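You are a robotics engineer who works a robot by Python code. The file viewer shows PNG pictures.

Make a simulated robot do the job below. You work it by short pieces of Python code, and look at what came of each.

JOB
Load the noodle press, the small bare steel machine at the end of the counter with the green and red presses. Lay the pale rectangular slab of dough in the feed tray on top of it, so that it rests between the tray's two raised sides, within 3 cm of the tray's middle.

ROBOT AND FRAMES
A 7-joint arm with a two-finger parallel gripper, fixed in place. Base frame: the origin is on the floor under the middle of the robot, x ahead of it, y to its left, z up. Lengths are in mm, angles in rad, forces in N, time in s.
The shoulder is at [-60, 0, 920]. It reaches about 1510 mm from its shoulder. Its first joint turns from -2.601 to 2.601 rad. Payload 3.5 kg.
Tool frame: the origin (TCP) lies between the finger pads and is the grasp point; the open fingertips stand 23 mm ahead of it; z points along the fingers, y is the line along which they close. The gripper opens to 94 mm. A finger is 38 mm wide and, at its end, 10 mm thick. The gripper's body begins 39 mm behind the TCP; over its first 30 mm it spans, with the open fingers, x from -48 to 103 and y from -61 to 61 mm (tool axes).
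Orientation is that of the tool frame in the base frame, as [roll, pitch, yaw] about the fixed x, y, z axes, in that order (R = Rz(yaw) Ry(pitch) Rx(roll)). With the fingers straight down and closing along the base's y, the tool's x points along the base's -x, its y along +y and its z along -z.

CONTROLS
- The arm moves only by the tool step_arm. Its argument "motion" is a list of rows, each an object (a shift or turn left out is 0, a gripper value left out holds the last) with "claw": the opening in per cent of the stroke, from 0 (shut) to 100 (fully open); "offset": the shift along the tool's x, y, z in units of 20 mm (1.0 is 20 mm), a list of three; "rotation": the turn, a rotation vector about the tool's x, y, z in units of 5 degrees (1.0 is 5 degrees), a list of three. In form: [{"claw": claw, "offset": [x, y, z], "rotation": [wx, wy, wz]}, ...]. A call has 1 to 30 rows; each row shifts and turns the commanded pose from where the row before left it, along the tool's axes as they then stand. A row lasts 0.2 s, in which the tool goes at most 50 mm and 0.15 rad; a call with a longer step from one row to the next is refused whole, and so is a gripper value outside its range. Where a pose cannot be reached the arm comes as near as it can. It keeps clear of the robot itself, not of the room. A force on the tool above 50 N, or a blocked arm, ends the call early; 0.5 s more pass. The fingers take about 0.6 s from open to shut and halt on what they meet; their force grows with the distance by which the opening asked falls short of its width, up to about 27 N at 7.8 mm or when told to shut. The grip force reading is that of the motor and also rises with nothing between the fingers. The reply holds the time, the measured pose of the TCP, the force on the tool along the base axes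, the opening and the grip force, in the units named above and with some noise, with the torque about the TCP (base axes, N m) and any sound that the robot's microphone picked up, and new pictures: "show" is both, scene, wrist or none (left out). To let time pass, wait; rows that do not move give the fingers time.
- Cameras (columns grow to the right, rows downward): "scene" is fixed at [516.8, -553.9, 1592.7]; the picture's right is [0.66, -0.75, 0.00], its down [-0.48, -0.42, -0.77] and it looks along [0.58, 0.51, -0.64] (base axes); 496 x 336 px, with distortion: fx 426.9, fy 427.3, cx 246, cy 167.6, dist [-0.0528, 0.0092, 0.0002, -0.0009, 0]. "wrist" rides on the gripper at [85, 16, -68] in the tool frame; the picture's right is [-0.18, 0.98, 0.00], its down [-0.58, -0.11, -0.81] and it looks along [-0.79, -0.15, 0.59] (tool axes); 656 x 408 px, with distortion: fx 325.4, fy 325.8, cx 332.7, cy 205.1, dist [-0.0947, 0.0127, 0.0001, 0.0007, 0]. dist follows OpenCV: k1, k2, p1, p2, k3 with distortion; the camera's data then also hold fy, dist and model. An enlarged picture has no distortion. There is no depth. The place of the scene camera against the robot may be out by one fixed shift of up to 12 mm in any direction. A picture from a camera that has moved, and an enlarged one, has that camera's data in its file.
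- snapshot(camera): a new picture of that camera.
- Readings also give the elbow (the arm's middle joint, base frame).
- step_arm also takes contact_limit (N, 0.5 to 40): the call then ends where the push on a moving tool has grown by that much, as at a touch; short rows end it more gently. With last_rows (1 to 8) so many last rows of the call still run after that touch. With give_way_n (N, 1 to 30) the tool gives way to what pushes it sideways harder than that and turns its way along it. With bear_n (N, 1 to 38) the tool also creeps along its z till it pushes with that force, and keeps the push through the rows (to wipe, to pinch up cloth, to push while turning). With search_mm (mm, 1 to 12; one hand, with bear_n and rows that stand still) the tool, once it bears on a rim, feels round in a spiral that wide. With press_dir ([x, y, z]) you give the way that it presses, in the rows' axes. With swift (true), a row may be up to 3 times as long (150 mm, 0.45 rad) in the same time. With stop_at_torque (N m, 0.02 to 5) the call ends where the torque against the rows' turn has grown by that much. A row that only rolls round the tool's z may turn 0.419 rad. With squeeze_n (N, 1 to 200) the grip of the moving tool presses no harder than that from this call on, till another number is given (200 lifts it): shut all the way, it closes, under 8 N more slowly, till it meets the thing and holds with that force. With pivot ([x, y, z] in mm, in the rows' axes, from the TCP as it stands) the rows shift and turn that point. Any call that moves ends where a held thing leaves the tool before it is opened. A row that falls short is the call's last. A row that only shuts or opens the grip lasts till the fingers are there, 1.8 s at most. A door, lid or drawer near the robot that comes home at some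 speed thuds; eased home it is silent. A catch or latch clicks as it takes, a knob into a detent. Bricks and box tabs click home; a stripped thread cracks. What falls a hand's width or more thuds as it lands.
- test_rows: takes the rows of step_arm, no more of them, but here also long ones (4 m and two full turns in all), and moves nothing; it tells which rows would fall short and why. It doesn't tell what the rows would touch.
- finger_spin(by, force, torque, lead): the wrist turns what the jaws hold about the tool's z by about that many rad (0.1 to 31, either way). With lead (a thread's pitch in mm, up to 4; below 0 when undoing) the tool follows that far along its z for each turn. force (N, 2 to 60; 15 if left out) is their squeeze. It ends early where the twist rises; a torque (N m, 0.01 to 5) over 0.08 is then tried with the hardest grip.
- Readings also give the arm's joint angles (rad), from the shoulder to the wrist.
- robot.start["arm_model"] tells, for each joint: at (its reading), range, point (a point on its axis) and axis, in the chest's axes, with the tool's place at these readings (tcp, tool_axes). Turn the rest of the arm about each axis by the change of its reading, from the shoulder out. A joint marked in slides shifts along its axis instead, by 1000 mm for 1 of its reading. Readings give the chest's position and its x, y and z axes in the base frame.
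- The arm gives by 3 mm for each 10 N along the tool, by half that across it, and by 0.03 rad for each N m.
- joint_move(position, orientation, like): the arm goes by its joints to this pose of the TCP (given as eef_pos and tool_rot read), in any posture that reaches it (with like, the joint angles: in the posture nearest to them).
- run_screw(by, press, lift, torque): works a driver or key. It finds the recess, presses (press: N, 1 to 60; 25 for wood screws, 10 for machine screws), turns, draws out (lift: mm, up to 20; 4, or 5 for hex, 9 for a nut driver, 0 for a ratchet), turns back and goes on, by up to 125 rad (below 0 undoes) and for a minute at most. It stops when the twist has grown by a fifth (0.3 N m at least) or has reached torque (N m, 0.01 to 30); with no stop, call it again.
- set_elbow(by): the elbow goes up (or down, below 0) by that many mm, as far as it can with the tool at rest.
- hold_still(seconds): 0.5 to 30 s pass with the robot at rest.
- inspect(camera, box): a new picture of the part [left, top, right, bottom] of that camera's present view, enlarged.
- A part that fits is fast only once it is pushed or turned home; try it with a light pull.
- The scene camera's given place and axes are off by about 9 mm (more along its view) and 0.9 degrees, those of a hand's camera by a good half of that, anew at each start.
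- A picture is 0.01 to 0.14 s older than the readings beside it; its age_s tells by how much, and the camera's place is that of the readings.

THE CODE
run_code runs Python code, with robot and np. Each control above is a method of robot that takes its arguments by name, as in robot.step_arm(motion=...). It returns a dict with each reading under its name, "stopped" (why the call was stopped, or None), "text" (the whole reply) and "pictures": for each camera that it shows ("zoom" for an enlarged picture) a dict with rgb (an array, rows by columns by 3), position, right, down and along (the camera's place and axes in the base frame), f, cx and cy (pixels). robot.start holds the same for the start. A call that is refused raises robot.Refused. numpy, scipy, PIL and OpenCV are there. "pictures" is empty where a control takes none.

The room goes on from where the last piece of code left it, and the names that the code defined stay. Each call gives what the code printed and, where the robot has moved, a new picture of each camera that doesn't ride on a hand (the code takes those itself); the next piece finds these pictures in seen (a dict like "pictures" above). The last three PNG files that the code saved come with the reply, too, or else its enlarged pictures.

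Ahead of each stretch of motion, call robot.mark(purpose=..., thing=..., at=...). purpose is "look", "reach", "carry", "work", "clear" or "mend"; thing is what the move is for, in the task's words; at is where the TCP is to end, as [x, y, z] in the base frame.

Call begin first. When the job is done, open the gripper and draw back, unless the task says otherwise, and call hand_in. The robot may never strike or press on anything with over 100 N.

Request:
begin()

```text
The code runs in /workdir/runs/start0.
t: 0.0
eef_pos: [936.8, 284.8, 1070.2]
tool_rot: [-3.141, -0.002, -3.141]
wrist_force: [-1.1, -0.5, -0.6]
wrist_torque: [0.02, 0.01, 0.01]
grip_width: 93.9
grip_force: 0.0
joint angles: [-0.278, 1.874, 0.248, 0.297, 0.0, -1.874, 0.278]
elbow: [844.1, 260.4, 1214.9]
chest position: [-59.9, 1.0, 918.9]
chest axes: [[1.0, 0.0, 0.0001], [0.0, 1.0, -0.0007], [-0.0001, 0.0007, 1.0]]
at 0 s; pictures: scene
```

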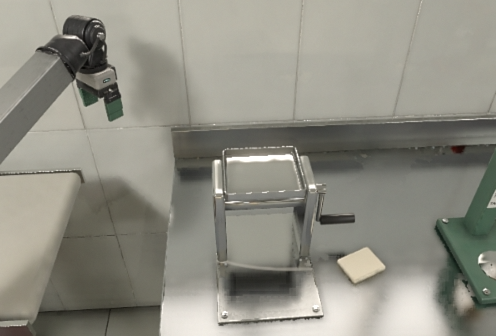

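```python
from PIL import Image
import cv2
print(robot.start.keys())
print(robot.start['arm_model'])
s=robot.snapshot(camera='scene')
print({k:v for k,v in s['pictures']['scene'].items() if k!='rgb'})
Image.fromarray(s['pictures']['scene']['rgb']).resize((1488,1008),Image.LANCZOS).save('scene.png')
w=robot.snapshot(camera='wrist')
print({k:v for k,v in w['pictures']['wrist'].items() if k!='rgb'})
Image.fromarray(w['pictures']['wrist']['rgb']).save('wrist.png')
```

```text
dict_keys(['stopped', 'text', 't', 'eef_pos', 'tool_rot', 'wrist_force', 'wrist_torque', 'grip_width', 'grip_force', 'joint angles', 'elbow', 'chest position', 'chest axes', 'pictures', 'arm_model'])
{'at': [-0.27733, 1.87413, 0.24853, 0.2974, -0.00017, -1.87413, 0.27716], 'range': [[-2.56563, 2.56563], [0.66323, 2.40855], [0.0, 0.40143], [0.0, 0.40143], [-2.86234, 2.86234], [-2.00713, 2.00713], [-3.00197, 3.00197]], 'point': [[0.1, -0.5, -129.1], [0.1, -0.6, 0.9], [613.7, 173.9, 200.7], [905.1, 256.7, 295.6], [905.1, 256.7, 295.6], [996.9, 282.8, 325.5], [996.9, 282.9, 260.5]], 'axis': [[-0.0001, 0.0007, -1.0], [0.2737, -0.9618, -0.0007], [0.9179, 0.261, 0.2989], [0.9179, 0.261, 0.2989], [0.9179, 0.261, 0.2989], [0.2737, -0.9618, -0.0006], [0.0001, 0.0006, -1.0]], 'slides': [False, False, True, True, False, False, False], 'tcp': [996.9, 282.9, 153.5], 'tool_axes': [[-1.0, 0.0, -0.0001], [0.0, 1.0, 0.0006], [0.0001, 0.0006, -1.0]]}
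{'position': array([ 516.8, -553.9, 1592.7]), 'right': array([ 0.663 , -0.7486,  0.    ]), 'down': array([-0.4754, -0.421 , -0.7725]), 'along': array([ 0.5783,  0.5122, -0.635 ]), 'f': 426.9, 'cx': 246.0, 'cy': 167.6, 'fy': 427.3, 'dist': array([-0.0528,  0.0092,  0.0002, -0.0009,  0.    ]), 'model': 'radial', 'age_s': 0.049}
{'position': array([ 851.1,  298.5, 1141.1]), 'right': array([ 1.861e-01,  9.825e-01, -4.000e-04]), 'down': array([ 0.5818, -0.1098,  0.8059]), 'along': array([ 0.7917, -0.1503, -0.592 ]), 'f': 325.4, 'cx': 332.7, 'cy': 205.1, 'fy': 325.8, 'dist': array([-0.0947,  0.0127,  0.0001,  0.0007,  0.    ]), 'model': 'radial', 'age_s': 0.046}
at 0 s; pictures: scene.png, wrist.png
```

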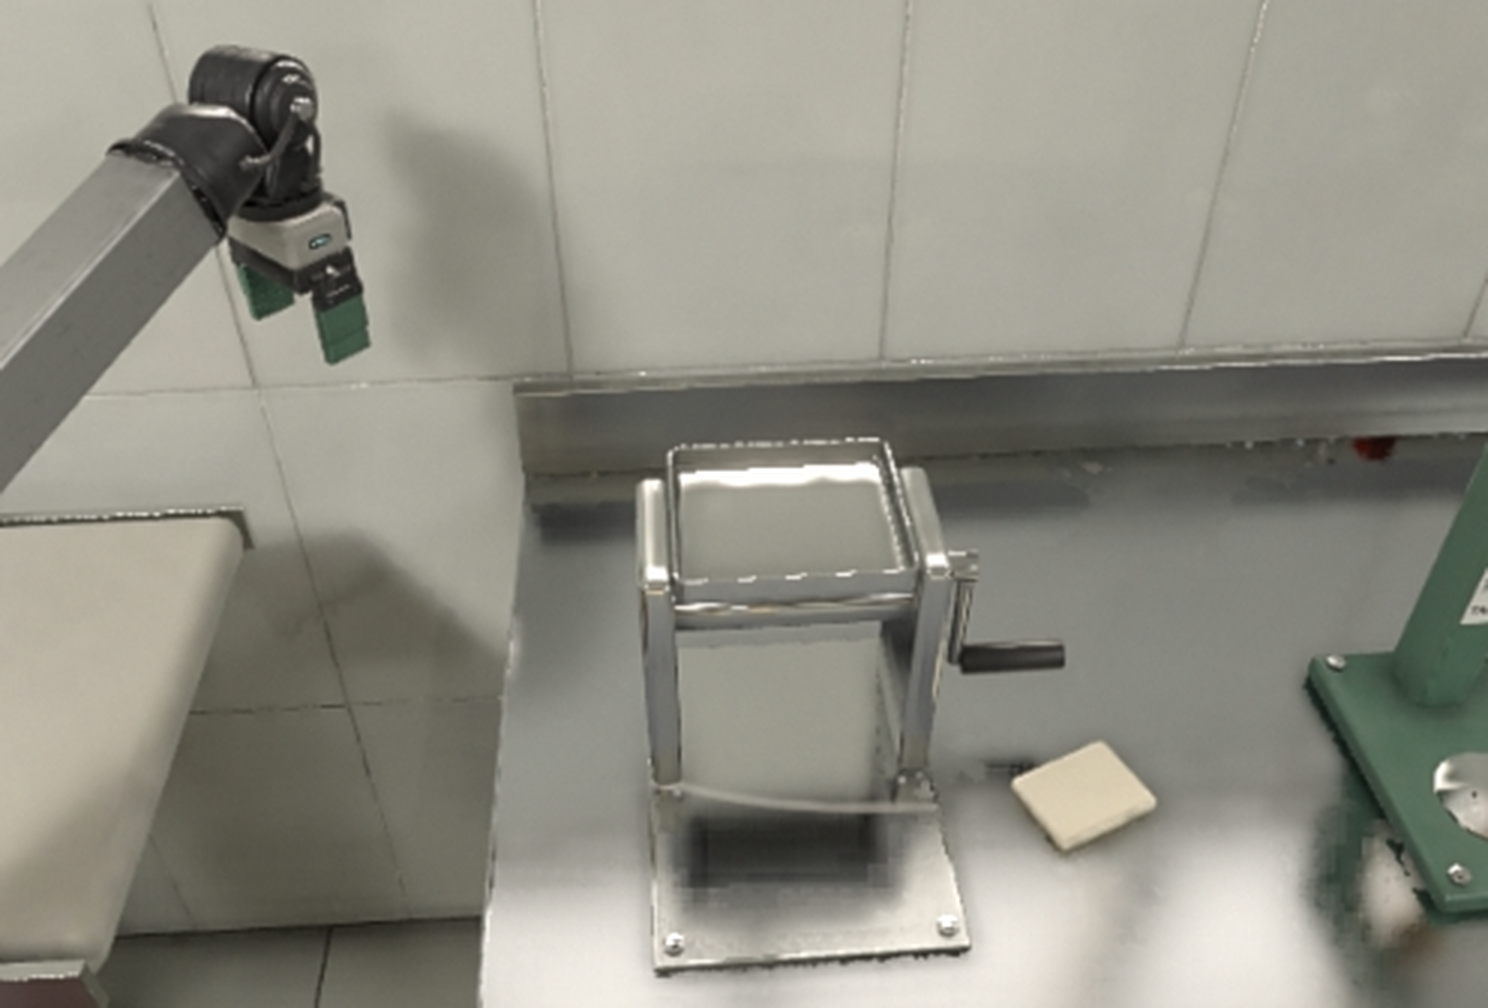

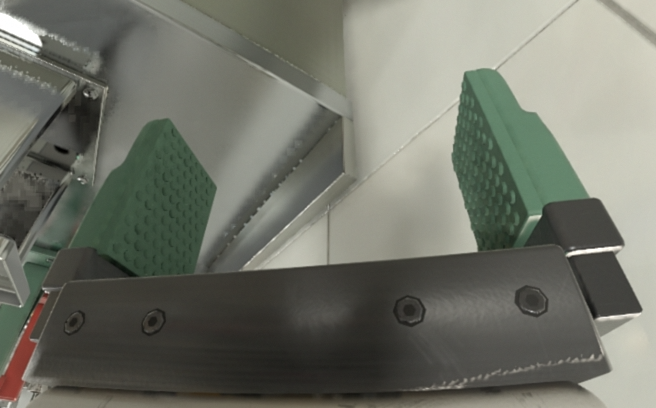

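```python
S0=s['pictures']['scene']; W0=w['pictures']['wrist']
z1=robot.inspect(camera='scene',box=[200,135,330,225])['pictures']['zoom']
z2=robot.inspect(camera='scene',box=[320,235,400,295])['pictures']['zoom']
z3=robot.inspect(camera='scene',box=[190,190,390,335])['pictures']['zoom']
for i,z in enumerate([z1,z2,z3]):
    print(z['rgb'].shape,{k:v for k,v in z.items() if k!='rgb'})
    Image.fromarray(z['rgb']).save(f'z{i}.png')
```

```text
(331, 496, 3) {'position': array([ 516.8, -553.9, 1592.7]), 'right': array([ 0.663 , -0.7486,  0.    ]), 'down': array([-0.4754, -0.421 , -0.7725]), 'along': array([ 0.5783,  0.5122, -0.635 ]), 'f': 1565.1, 'cx': 177.8, 'cy': 119.5, 'age_s': 0.049}
(331, 496, 3) {'position': array([ 516.8, -553.9, 1592.7]), 'right': array([ 0.663 , -0.7486,  0.    ]), 'down': array([-0.4754, -0.421 , -0.7725]), 'along': array([ 0.5783,  0.5122, -0.635 ]), 'f': 2305.0, 'cx': -373.5, 'cy': -364.6, 'age_s': 0.049}
(331, 496, 3) {'position': array([ 516.8, -553.9, 1592.7]), 'right': array([ 0.663 , -0.7486,  0.    ]), 'down': array([-0.4754, -0.421 , -0.7725]), 'along': array([ 0.5783,  0.5122, -0.635 ]), 'f': 959.2, 'cx': 147.0, 'cy': -50.5, 'age_s': 0.049}
at 0 s; pictures: z0.png, z1.png, z2.png
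```

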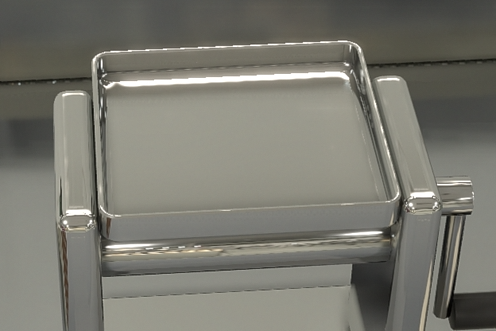

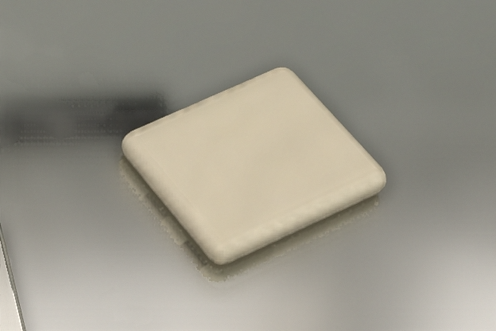

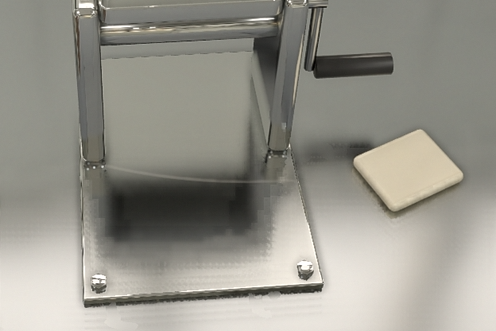

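```python
Image.fromarray(W0['rgb']).resize((1312,816),Image.LANCZOS).save('wrist.png')
zw1=robot.inspect(camera='wrist',box=[0,0,200,200])['pictures']['zoom']
zw2=robot.inspect(camera='wrist',box=[240,60,420,240])['pictures']['zoom']
for i,z in enumerate([zw1,zw2]):
    print(z['rgb'].shape,{k:v for k,v in z.items() if k!='rgb'})
    Image.fromarray(z['rgb']).save(f'zw{i}.png')
```

```text
(412, 656, 3) {'position': array([ 851.1,  298.5, 1141.1]), 'right': array([ 1.861e-01,  9.825e-01, -4.000e-04]), 'down': array([ 0.5818, -0.1098,  0.8059]), 'along': array([ 0.7917, -0.1503, -0.592 ]), 'f': 576.1, 'cx': 688.7, 'cy': 420.6, 'age_s': 0.046}
(412, 656, 3) {'position': array([ 851.1,  298.5, 1141.1]), 'right': array([ 1.861e-01,  9.825e-01, -4.000e-04]), 'down': array([ 0.5818, -0.1098,  0.8059]), 'along': array([ 0.7917, -0.1503, -0.592 ]), 'f': 727.3, 'cx': 334.4, 'cy': 332.9, 'age_s': 0.046}
at 0 s; pictures: wrist.png, zw0.png, zw1.png
```

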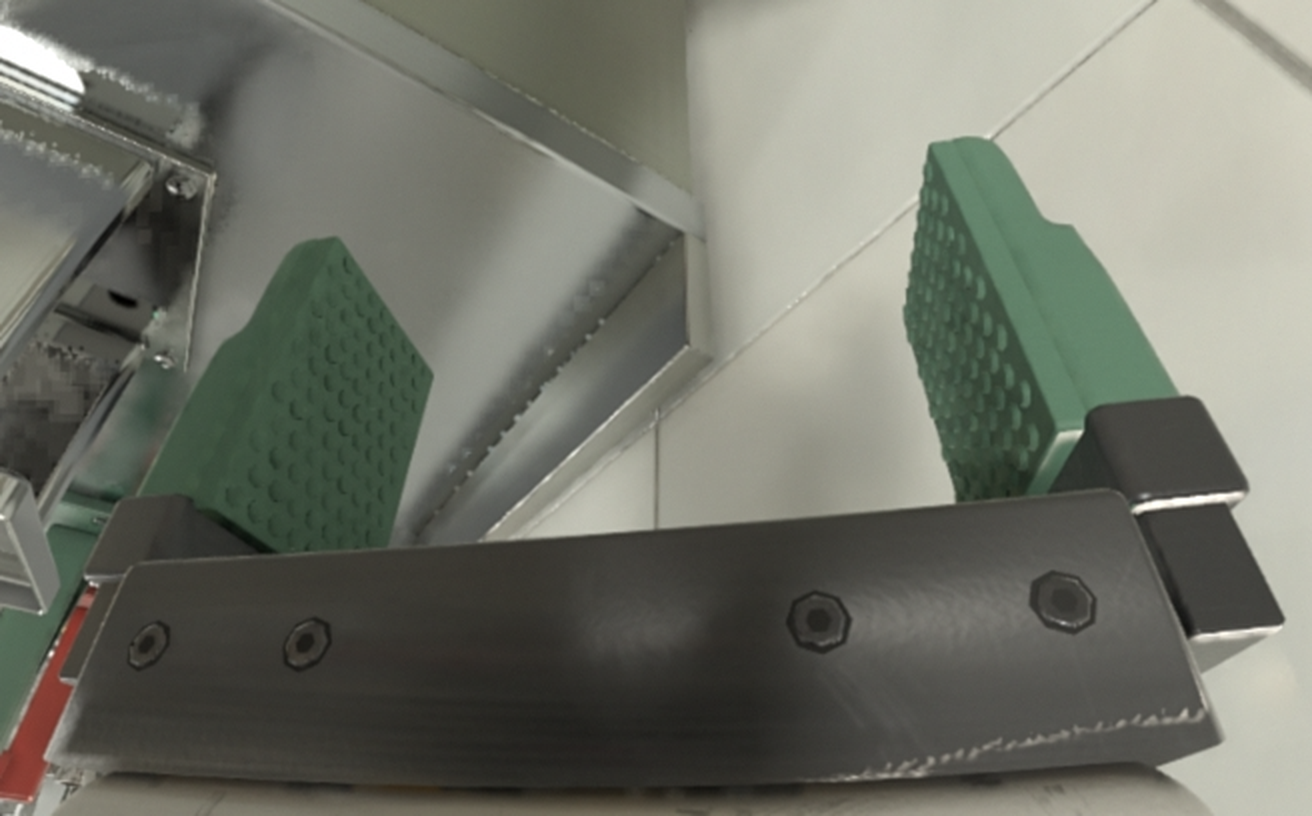

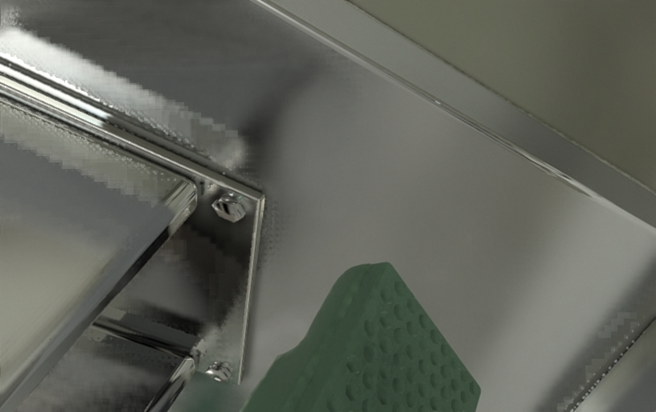

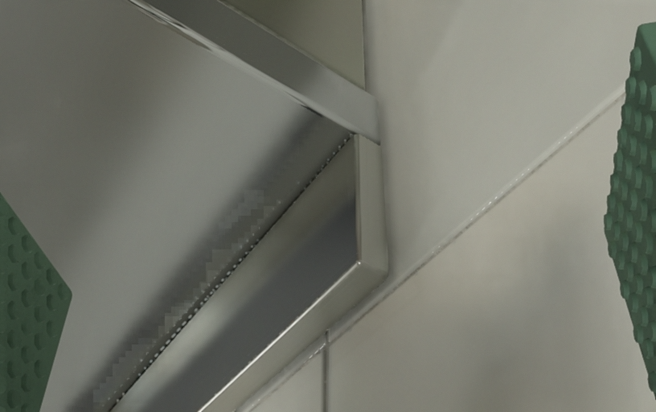

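```python
def ray(p,u,v):
    fx=p['f']; fy=p.get('fy',fx)
    if 'dist' in p and p['dist'] is not None:
        K=np.array([[fx,0,p['cx']],[0,fy,p['cy']],[0,0,1.]])
        x,y=cv2.undistortPointsIter(np.array([[[u,v]]],float),K,np.array(p['dist'],float),None,None,(3,100,1e-9))[0,0]
    else:
        x=(u-p['cx'])/fx;y=(v-p['cy'])/fy
    d=x*np.array(p['right'])+y*np.array(p['down'])+np.array(p['along'])
    return np.array(p['position'],float),d/np.linalg.norm(d)
def onz(p,u,v,z):
    o,d=ray(p,u,v); return o+d*(z-o[2])/d[2]
def tri(*obs):
    A=np.zeros((3,3));b=np.zeros(3);rs=[]
    for p,u,v in obs:
        o,d=ray(p,u,v);M=np.eye(3)-np.outer(d,d);A+=M;b+=M@o;rs.append((o,M))
    X=np.linalg.solve(A,b)
    return X.round(1),[round(float(np.linalg.norm(M@(X-o))),1) for o,M in rs]
def proj(p,X):
    d=np.array(X,float)-p['position']
    x=d@p['right']/(d@p['along']);y=d@p['down']/(d@p['along'])
    if 'dist' in p:
        k1,k2,p1,p2,k3=p['dist'];r2=x*x+y*y;k=1+k1*r2+k2*r2*r2
        x,y=x*k+2*p1*x*y+p2*(r2+2*x*x),y*k+p1*(r2+2*y*y)+2*p2*x*y
    return np.array([p['f']*x+p['cx'],p.get('fy',p['f'])*y+p['cy']])
z4=robot.inspect(camera='scene',box=[150,110,240,175])['pictures']['zoom']
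z5=robot.inspect(camera='scene',box=[60,60,150,130])['pictures']['zoom']
zw3=robot.inspect(camera='wrist',box=[0,200,120,330])['pictures']['zoom']
for i,z in enumerate([z4,z5,zw3]):
    Image.fromarray(z['rgb']).save(f'z{i}.png')
print(tri((S0,516/3,391/3),(zw2,360,263)))
print(tri((S0,524/3,474/3),(zw2,355,135)))
print(tri((S0,571/3,372/3),(zw2,327,341)))
```

```text
(array([1119.7,  261.6,  906.4]), [5.6, 5.6])
(array([1115.5,  260.7,  812.3]), [4.3, 4.3])
(array([1167.8,  235.7,  915.5]), [5.1, 5.1])
at 0 s; pictures: z0.png, z1.png, z2.png
```

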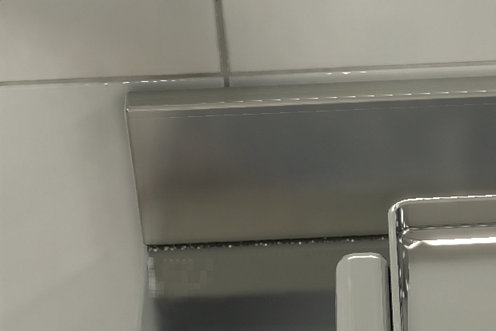

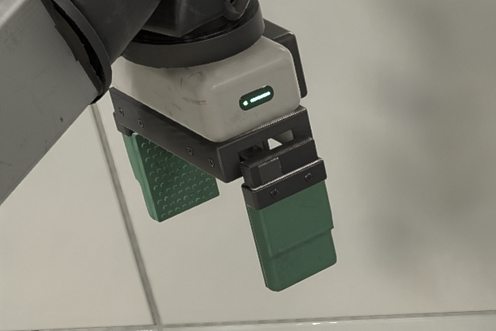

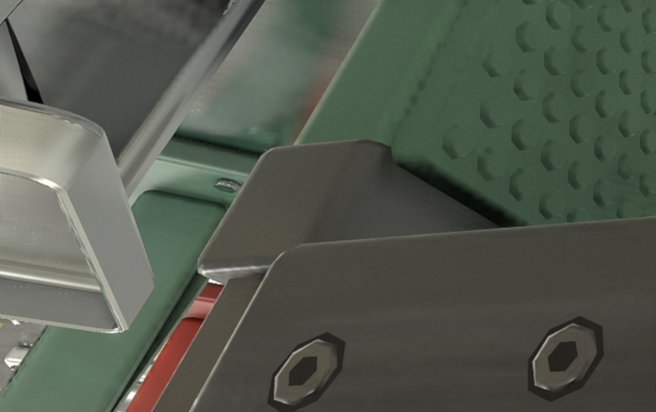

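```python
for X in [[936.8-19,284.8-57,1047.2],[936.8+19,284.8-57,1047.2],[936.8-19,284.8+47,1047.2],[936.8+19,284.8+47,1047.2]]:
    print(X,proj(z5,X))
print(tri((z4,128,109),(zw2,360,263)))
print(tri((z4,146,245),(zw2,355,135)))
print(tri((z4,226,76),(zw2,327,341)))
for z in (810,825):
    P=[onz(z2,u,v,z) for u,v in [(119,138),(286,64),(390,175),(215,256)]]
    print(z,np.round(P,1),np.mean(P,0),[round(np.linalg.norm(P[i]-P[(i+1)%4]),1) for i in range(4)],[round(np.degrees(np.arctan2(*(P[(i+1)%4]-P[i])[[1,0]])),1) for i in range(4)])
print('base',[onz(z3,u,v,818).round() for u,v in [(84,298),(323,284)]])
print('tray corner',tri((z1,95,56),(zw3,122,331)),tri((z1,95,56),(zw3,62,188)))
print('tray corner',tri((z1,356,43),(zw3,122,331)))
for z in (1000,1040,1080):
    P=[onz(z1,u,v,z) for u,v in [(92,53),(358,40),(402,201),(100,215)]]
    print(z,np.round(P,1),np.mean(P,0),[round(np.linalg.norm(P[i]-P[(i+1)%4]),1) for i in range(4)],[round(np.degrees(np.arctan2(*(P[(i+1)%4]-P[i])[[1,0]])),1) for i in range(4)])
```

```text
[917.8, 227.8, 1047.2] [261.5279839  306.19882378]
[955.8, 227.8, 1047.2] [325.65101111 274.78079787]
[917.8, 331.8, 1047.2] [145.34361196 232.36266793]
[955.8, 331.8, 1047.2] [208.64821155 204.07217937]
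(array([1117.9,  261.5,  905.7]), [3.9, 3.9])
(array([1116. ,  260.6,  811.4]), [4.2, 4.2])
(array([1168.6,  235.3,  913.6]), [4.0, 4.0])
810 [[1117.2 -300.2  810. ]
 [1199.9 -333.   810. ]
 [1175.5 -395.   810. ]
 [1092.1 -361.   810. ]] [1146.18060103 -347.29528658  810.        ] [np.float64(89.0), np.float64(66.6), np.float64(90.1), np.float64(65.8)] [np.float64(-21.7), np.float64(-111.5), np.float64(157.9), np.float64(67.6)]
825 [[1105.7 -305.   825. ]
 [1186.8 -337.3  825. ]
 [1162.9 -398.   825. ]
 [1081.  -364.7  825. ]] [1134.11888005 -351.25474831  825.        ] [np.float64(87.3), np.float64(65.3), np.float64(88.4), np.float64(64.6)] [np.float64(-21.7), np.float64(-111.5), np.float64(157.9), np.float64(67.6)]
base [array([ 823., -208.,  818.]), array([ 974., -359.,  818.])]
tray corner (array([1047.2,  -24.4, 1047.1]), [16.6, 16.6]) (array([1032.3,  -29.6, 1031.9]), [5.2, 5.2])
tray corner (array([1139.5, -140.8, 1034.5]), [6.8, 6.8])
1000 [[1070.1    8.2 1000. ]
 [1192.1 -108.8 1000. ]
 [1086.1 -217.7 1000. ]
 [ 965.4  -98.8 1000. ]] [1078.42392943 -104.27106976 1000.        ] [np.float64(169.1), np.float64(152.0), np.float64(169.3), np.float64(149.7)] [np.float64(-43.8), np.float64(-134.2), np.float64(135.4), np.float64(45.7)]
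1040 [[1032.8  -29.7 1040. ]
 [1146.5 -138.8 1040. ]
 [1047.6 -240.4 1040. ]
 [ 935.2 -129.6 1040. ]] [1040.52118406 -134.61552262 1040.        ] [np.float64(157.6), np.float64(141.7), np.float64(157.9), np.float64(139.6)] [np.float64(-43.8), np.float64(-134.2), np.float64(135.4), np.float64(45.7)]
1080 [[ 995.4  -67.6 1080. ]
 [1100.9 -168.9 1080. ]
 [1009.2 -263.1 1080. ]
 [ 904.9 -160.3 1080. ]] [1002.6184387  -164.95997548 1080.        ] [np.float64(146.2), np.float64(131.5), np.float64(146.5), np.float64(129.5)] [np.float64(-43.8), np.float64(-134.2), np.float64(135.4), np.float64(45.7)]
at 0 s; pictures: none, as the robot has not moved
```

```python
z6=robot.inspect(camera='scene',box=[280,170,400,290])['pictures']['zoom']
Image.fromarray(z6['rgb']).resize((1488,993),Image.LANCZOS).save('z0.png')
z7=robot.inspect(camera='scene',box=[380,130,496,320])['pictures']['zoom']
Image.fromarray(z7['rgb']).resize((992,662),Image.LANCZOS).save('z1.png')
Image.fromarray(z2['rgb']).resize((1488,993),Image.LANCZOS).save('z2.png')
```

```text
at 0 s; pictures: z0.png, z1.png, z2.png
```

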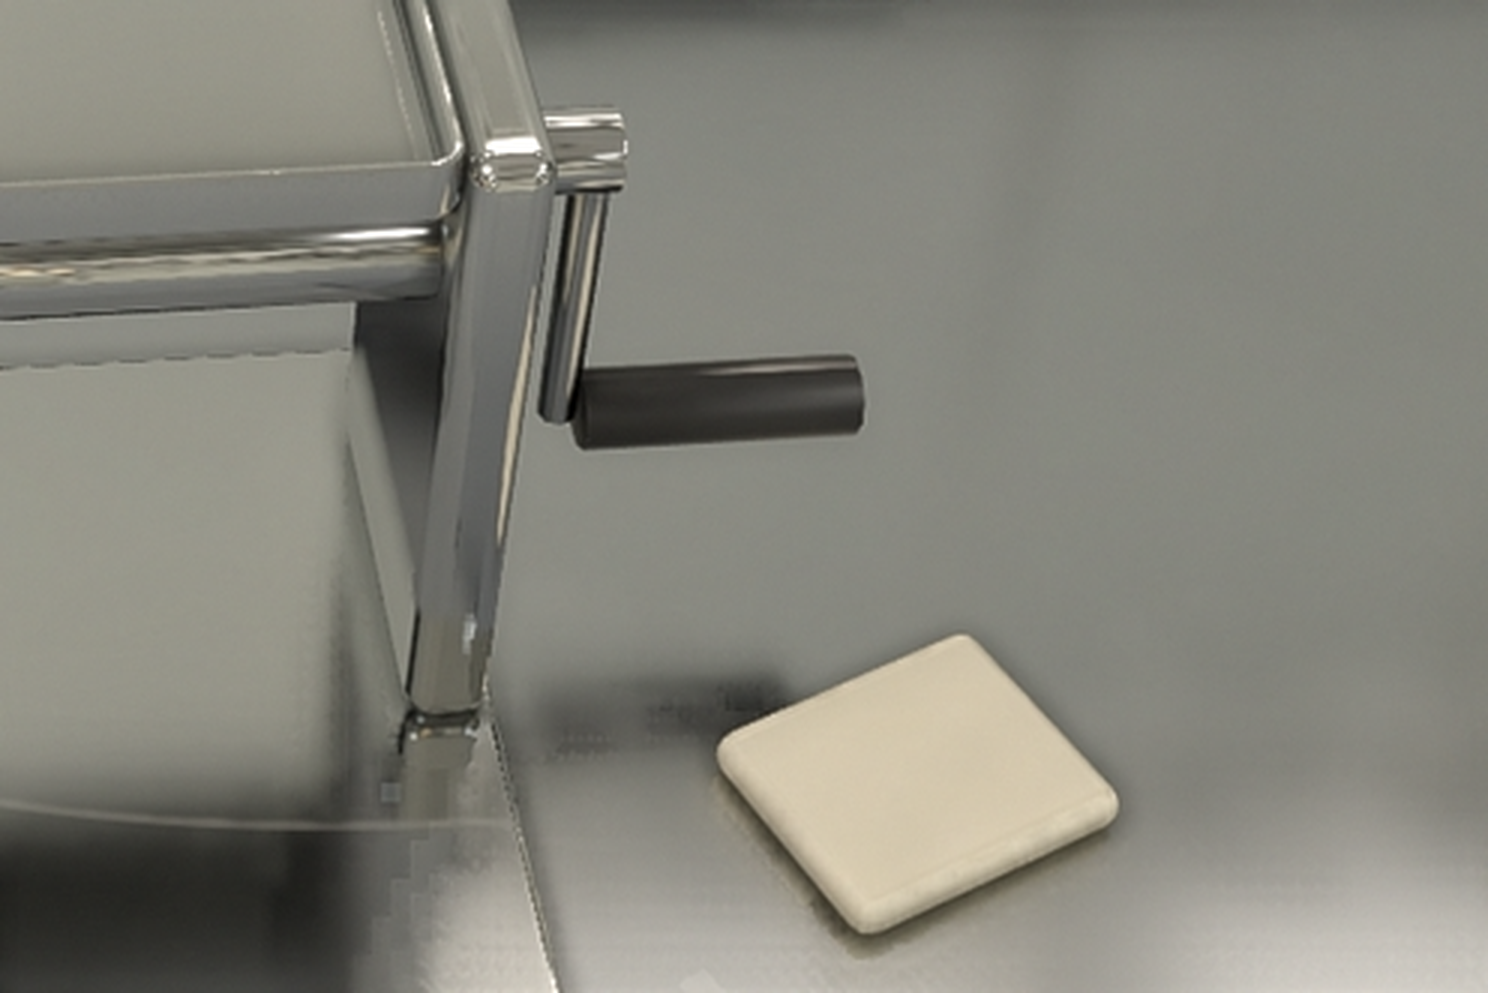

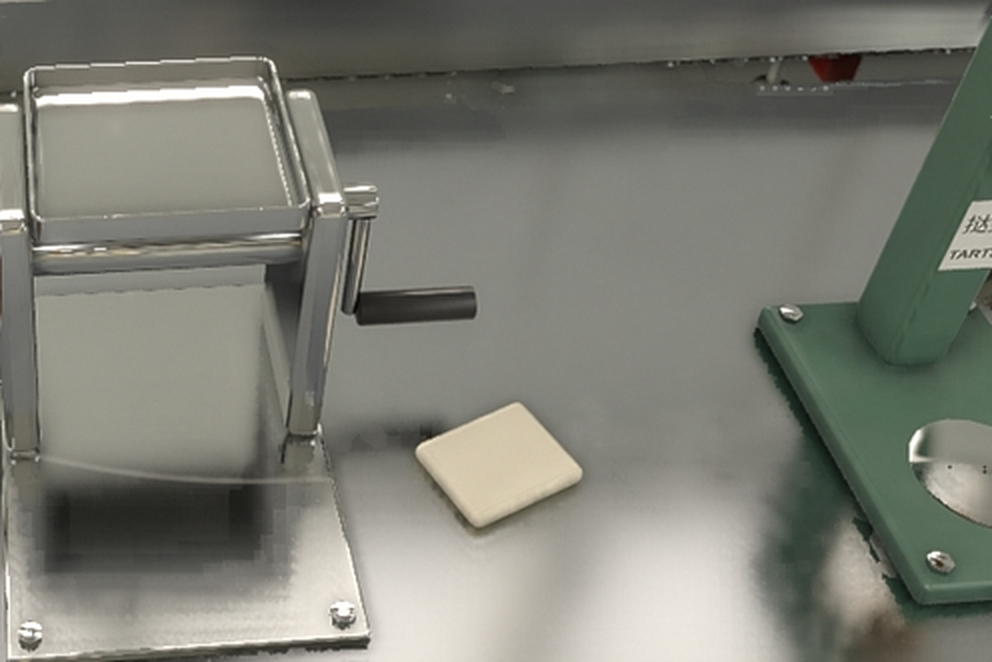

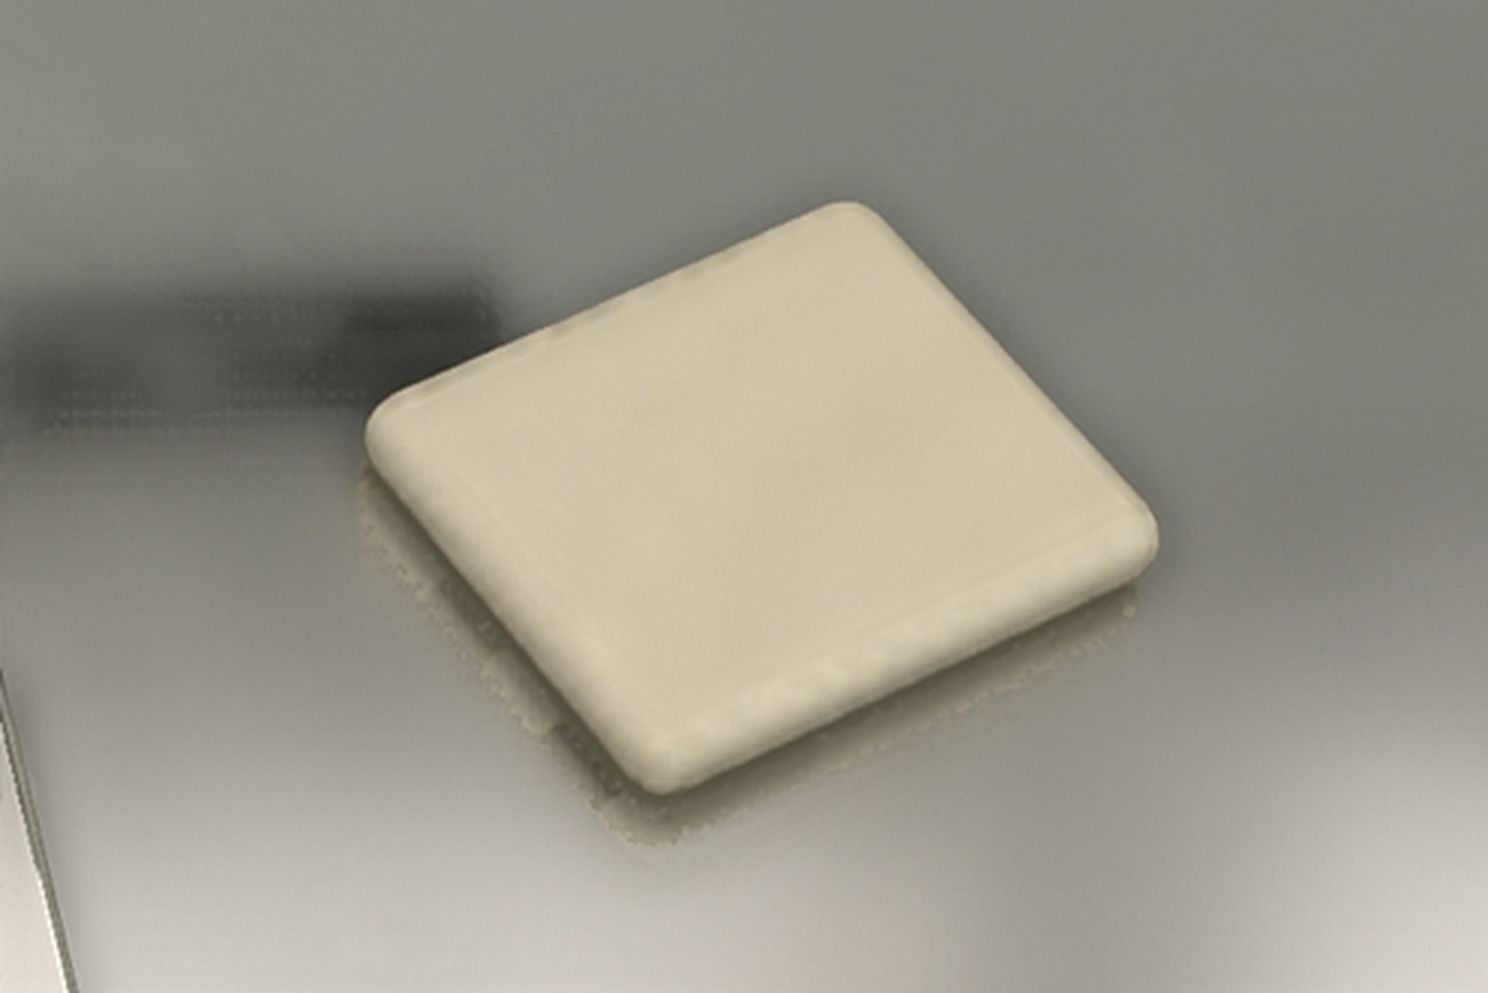

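```python
def mirror(p,z):
    q=dict(p); F=np.array([1,1,-1.])
    q['position']=p['position']*F+[0,0,2*z]
    for k in ('right','down','along'): q[k]=p[k]*F
    return q
ZC=811
D=np.array([1136,-351,0.]); a=np.radians(-22); tx=-np.array([np.cos(a),np.sin(a),0]); ty=np.array([-np.sin(a),np.cos(a),0])
def rel(X): X=np.array(X); return np.round([(X-D)@tx,(X-D)@ty,X[2]-ZC])
h1=tri((z6,862/3,393/3),(mirror(z6,ZC),790/3,703/3)); print(h1,rel(h1[0]))
h0=tri((z6,580/3,408/3),(mirror(z6,ZC),535/3,720/3)); print(h0,rel(h0[0]))
p=onz(z6,482/3,708/3,ZC+8);print(p,rel(p))
for z in (1010,1020,1030):
    p=onz(z6,552/3,170/3,z);print(p,rel(p))
for u,v in [(762,308),(922,590)]:
    p=onz(z7,u/2,v/2,ZC+20);print('green',p,rel(p))
```

```text
(array([1196.8, -288.2,  879. ]), [0.1, 0.1]) [-33.  81.  68.]
(array([1139.5, -232.8,  879.2]), [0.8, 0.8]) [ 41. 111.  68.]
[1077.69303472 -248.74585852  819.        ] [92. 73.  8.]
[1087.91086109 -240.79758074 1010.        ] [ 86.  84. 199.]
[1078.10974797 -246.17088466 1020.        ] [ 93.  76. 209.]
[1068.30863486 -251.54418858 1030.        ] [100.  67. 219.]
green [1373.57681553 -427.19119208  831.        ] [-249.   18.   20.]
green [1210.80316662 -590.98845269  831.        ] [-159. -194.   20.]
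at 0 s; pictures: none, as the robot has not moved
```

```python
from scipy.spatial.transform import Rotation as Ro, Slerp
from scipy.interpolate import PchipInterpolator
Rd=np.diag([-1.,1,-1])
def Ryaw(deg): return Ro.from_euler('z',deg,degrees=True).as_matrix()@Rd
last=robot.start
def pose(r=None):
    r=r or last
    return np.array(r['eef_pos'],float),Ro.from_euler('xyz',r['tool_rot']).as_matrix()
def plan(pts,R1,vmax=45,claw=None,rot_span=(0,1),n=None,R0=None):
    p0,Rm=pose(); R0=Rm if R0 is None else R0
    P=np.array([p0]+[np.array(q,float) for q in pts])
    sl=np.r_[0,np.cumsum(np.linalg.norm(np.diff(P,axis=0),axis=1))]
    f=PchipInterpolator(sl,P); ss=np.linspace(0,sl[-1],400); Q=f(ss)
    al=np.r_[0,np.cumsum(np.linalg.norm(np.diff(Q,axis=0),axis=1))]; L=al[-1]
    n=n or int(np.ceil(L/vmax))+2
    wt=np.minimum(1,np.minimum(np.arange(1,n+1),np.arange(n,0,-1))/3.); u=np.cumsum(wt)/wt.sum()
    S=Slerp([0,1],Ro.from_matrix([R0,R1])); rows=[];pp,Rp=p0,R0
    for ui in u:
        p=f(np.interp(ui*L,al,ss)); R=S(float(np.clip((ui-rot_span[0])/(rot_span[1]-rot_span[0]),0,1))).as_matrix()
        row={'offset':(Rp.T@(p-pp)/20).tolist(),'rotation':(np.degrees(Ro.from_matrix(Rp.T@R).as_rotvec())/5).tolist()}
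        if claw is not None: row['claw']=claw
        rows.append(row);pp,Rp=p,R
    return rows
def go(rows,**k):
    global last
    last=robot.step_arm(motion=rows,**k); print(last['text']); return last
print(robot.test_rows(motion=plan([[1000,0,1130],[1110,-350,1090],[1136,-351,837]],Ryaw(-22)))['text'])
rows=plan([[965,150,1112],[1000,0,1130]],Ryaw(-18))
robot.mark(purpose='reach',thing='slab of dough',at=[1136,-351,837])
r=go(rows,show='wrist'); W1=r['pictures']['wrist']
Image.fromarray(W1['rgb']).resize((1312,816),Image.LANCZOS).save('wrist.png')
```

```text
would fall short: row 5, 6, 7, 8 (row 5: the arm would meet the robot's body; short by 12.0 mm and 0.0 rad; another posture of the arm reaches the last pose)
t: 3.0
eef_pos: [999.2, 1.0, 1132.5]
tool_rot: [3.136, 0.002, 2.83]
wrist_force: [-0.3, 0.4, 0.2]
wrist_torque: [0.01, -0.02, 0.01]
grip_width: 93.9
grip_force: 0.1
joint angles: [0.0, 1.92, 0.271, 0.316, 0.003, -1.916, 0.312]
elbow: [908.0, 0.6, 1270.2]
joints allow a turn about the tool's z of: [2.618, 0.0]
chest position: [-59.8, 0.6, 918.9]
chest axes: [[1.0, -0.0001, 0.0], [0.0001, 1.0, -0.0002], [0.0, 0.0002, 1.0]]
at 3 s; pictures: scene, wrist.png
```

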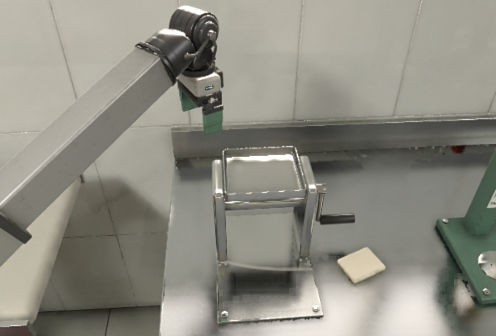

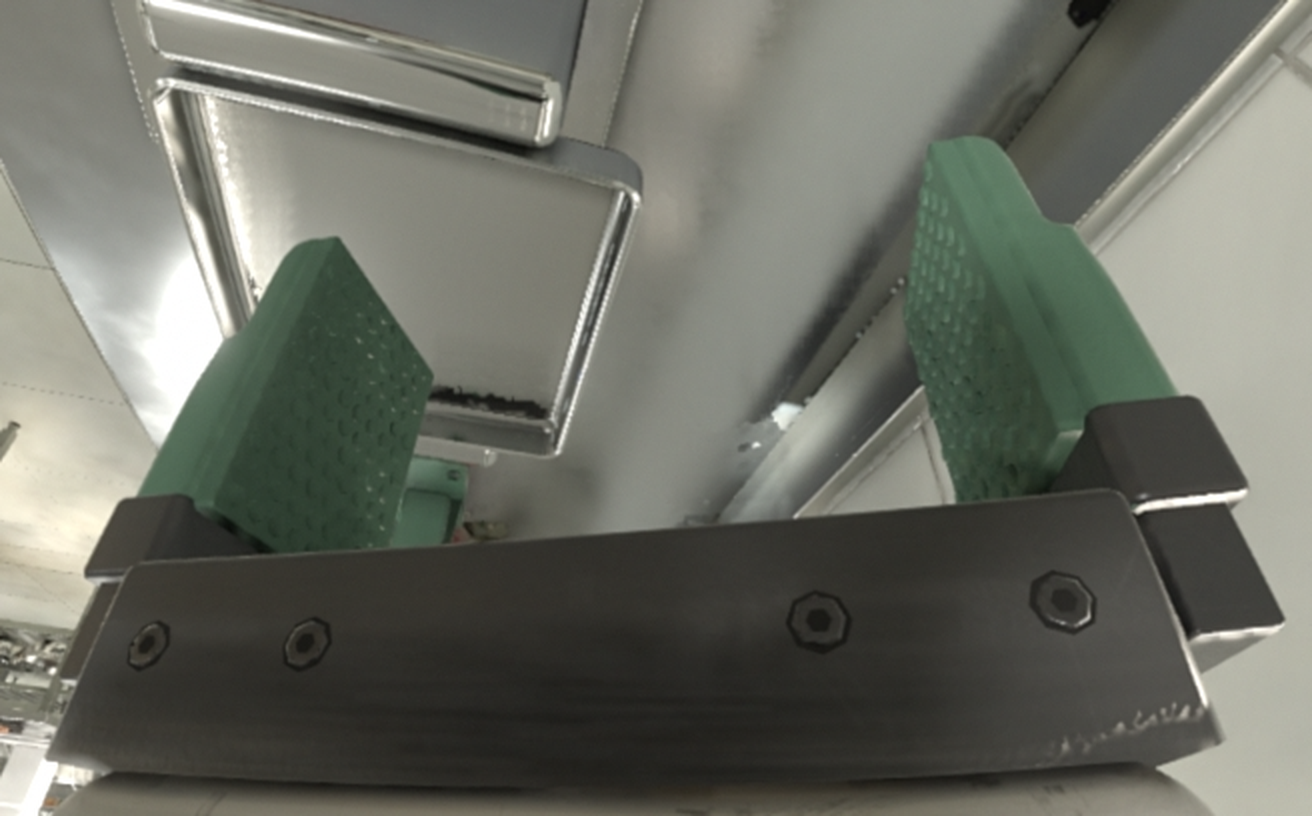

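```python
zt=robot.inspect(camera='wrist',box=[60,20,340,240])['pictures']['zoom']
Image.fromarray(zt['rgb']).resize((1312,824),Image.LANCZOS).save('z0.png')
Image.fromarray(z1['rgb']).resize((1488,993),Image.LANCZOS).save('z1.png')
zg=robot.inspect(camera='scene',box=[160,60,250,140])['pictures']['zoom']
Image.fromarray(zg['rgb']).resize((992,662),Image.LANCZOS).save('z2.png')
print('BL',tri((z1,95,56),(W1,636/2,194/2)),tri((zw3,62,188),(W1,636/2,194/2)))
print('BR',tri((z1,356,43),(W1,557/2,454/2)),tri((zw3,122,331),(W1,557/2,454/2)))
print('FL',tri((z1,104,213),(W1,161/2,86/2)))
P1=pose()
print(robot.test_rows(motion=plan([[1075,-250,1115],[1125,-351,1040],[1136,-351,837]],Ryaw(-22),rot_span=(0,.5)))['text'])
```

```text
BL (array([1031.7,  -26.9, 1031.3]), [6.2, 6.2]) (array([1025.7,  -24.8, 1030. ]), [0.2, 0.2])
BR (array([1143.1, -137.7, 1032.5]), [5.8, 5.8]) (array([1131.4, -133.1, 1032.3]), [1.8, 1.8])
FL (array([ 933.5, -124.3, 1033.4]), [8.1, 8.1])
every row is in reach
at 3 s; pictures: scene, z0.png, z1.png, z2.png
```

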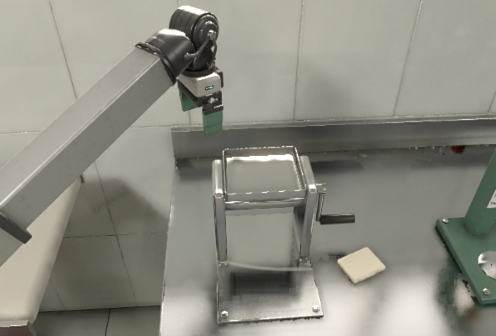

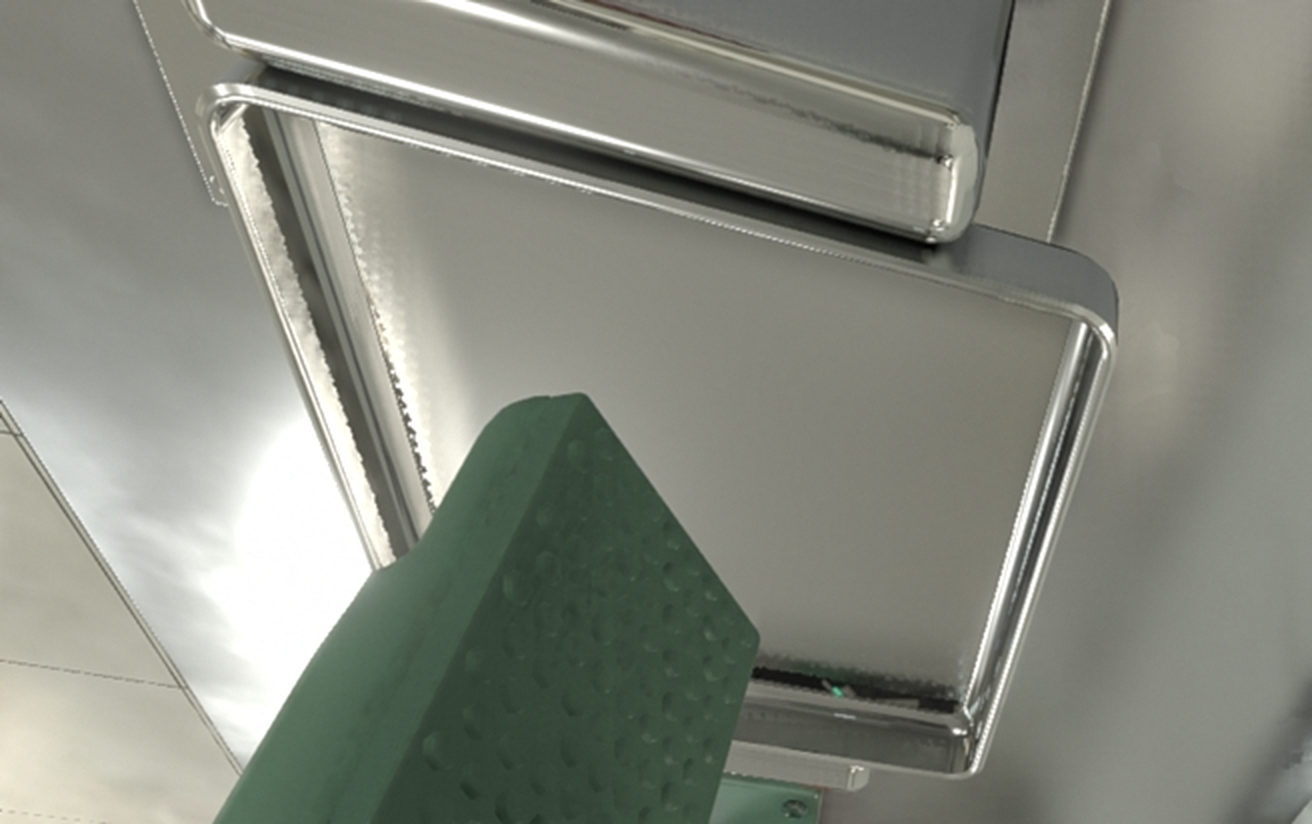

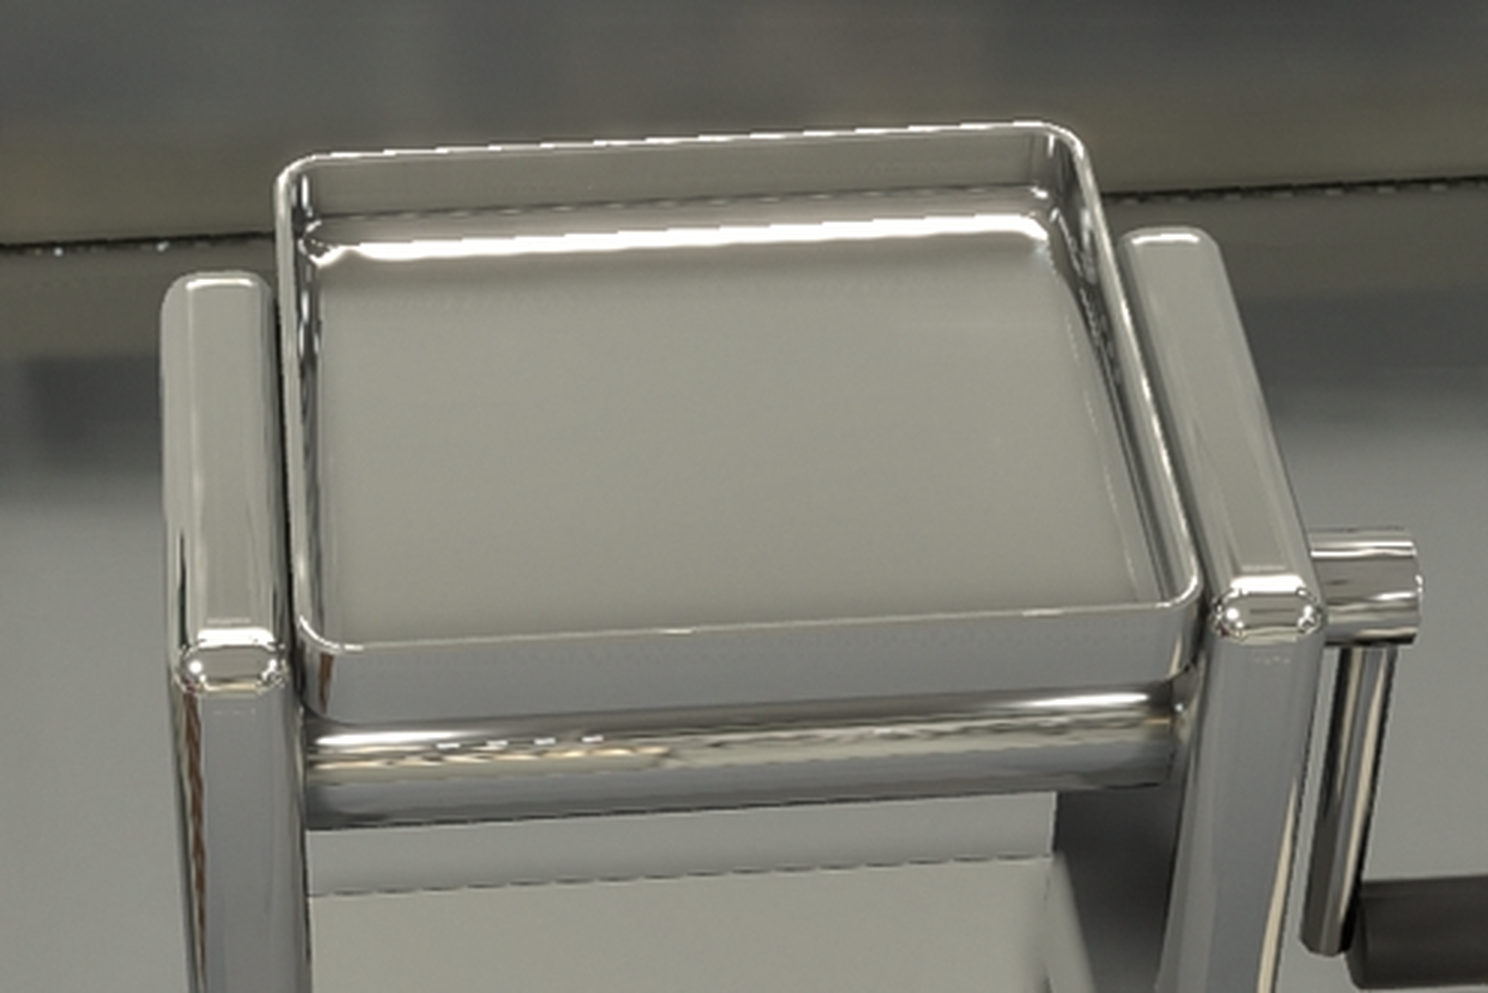

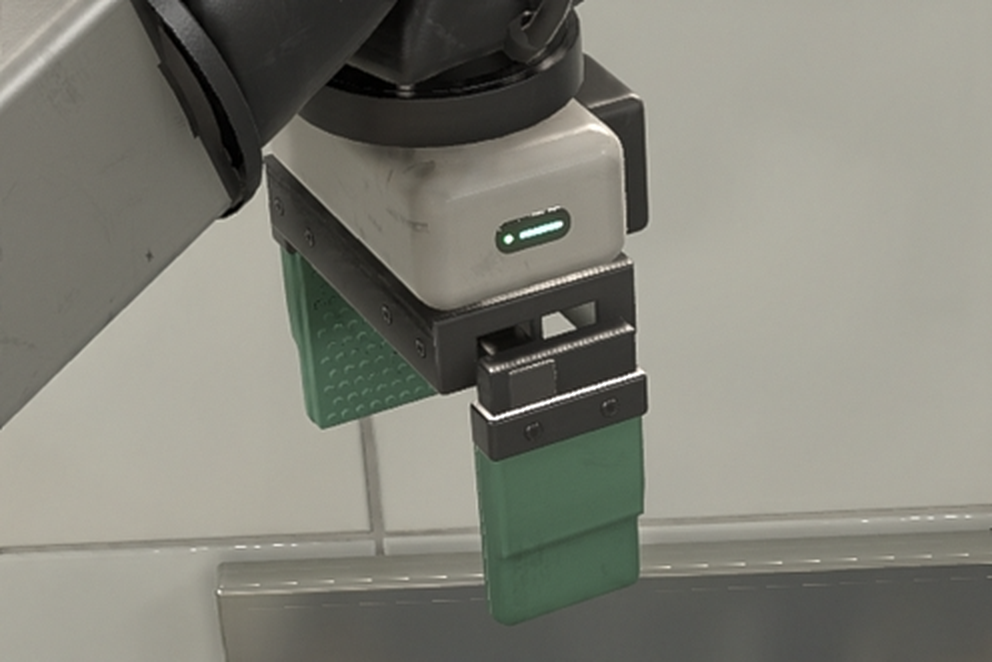

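```python
rows=plan([[1060,-240,1115],[1092,-342,1045],[1108,-345,925]],Ryaw(-22),rot_span=(0,.5),claw=92)
print(robot.test_rows(motion=rows)['text'])
robot.mark(purpose='reach',thing='slab of dough',at=[1130,-348,837])
r=go(rows,show='wrist'); W2=r['pictures']['wrist']
Image.fromarray(W2['rgb']).resize((1312,816),Image.LANCZOS).save('wrist.png')
```

```text
every row is in reach
t: 6.3
eef_pos: [1106.5, -349.0, 924.4]
tool_rot: [3.141, 0.002, 2.752]
wrist_force: [-0.1, -0.5, 0.4]
wrist_torque: [-0.04, 0.03, 0.02]
grip_width: 86.1
grip_force: 0.1
joint angles: [0.29, 1.716, 0.326, 0.365, -0.002, -1.716, 0.098]
elbow: [1010.8, -317.5, 1085.5]
joints allow a turn about the tool's z of: [2.793, -2.967]
chest position: [-60.0, -0.3, 919.0]
chest axes: [[1.0, 0.0, 0.0], [0.0, 1.0, 0.0004], [0.0, -0.0004, 1.0]]
at 6 s; pictures: scene, wrist.png
```

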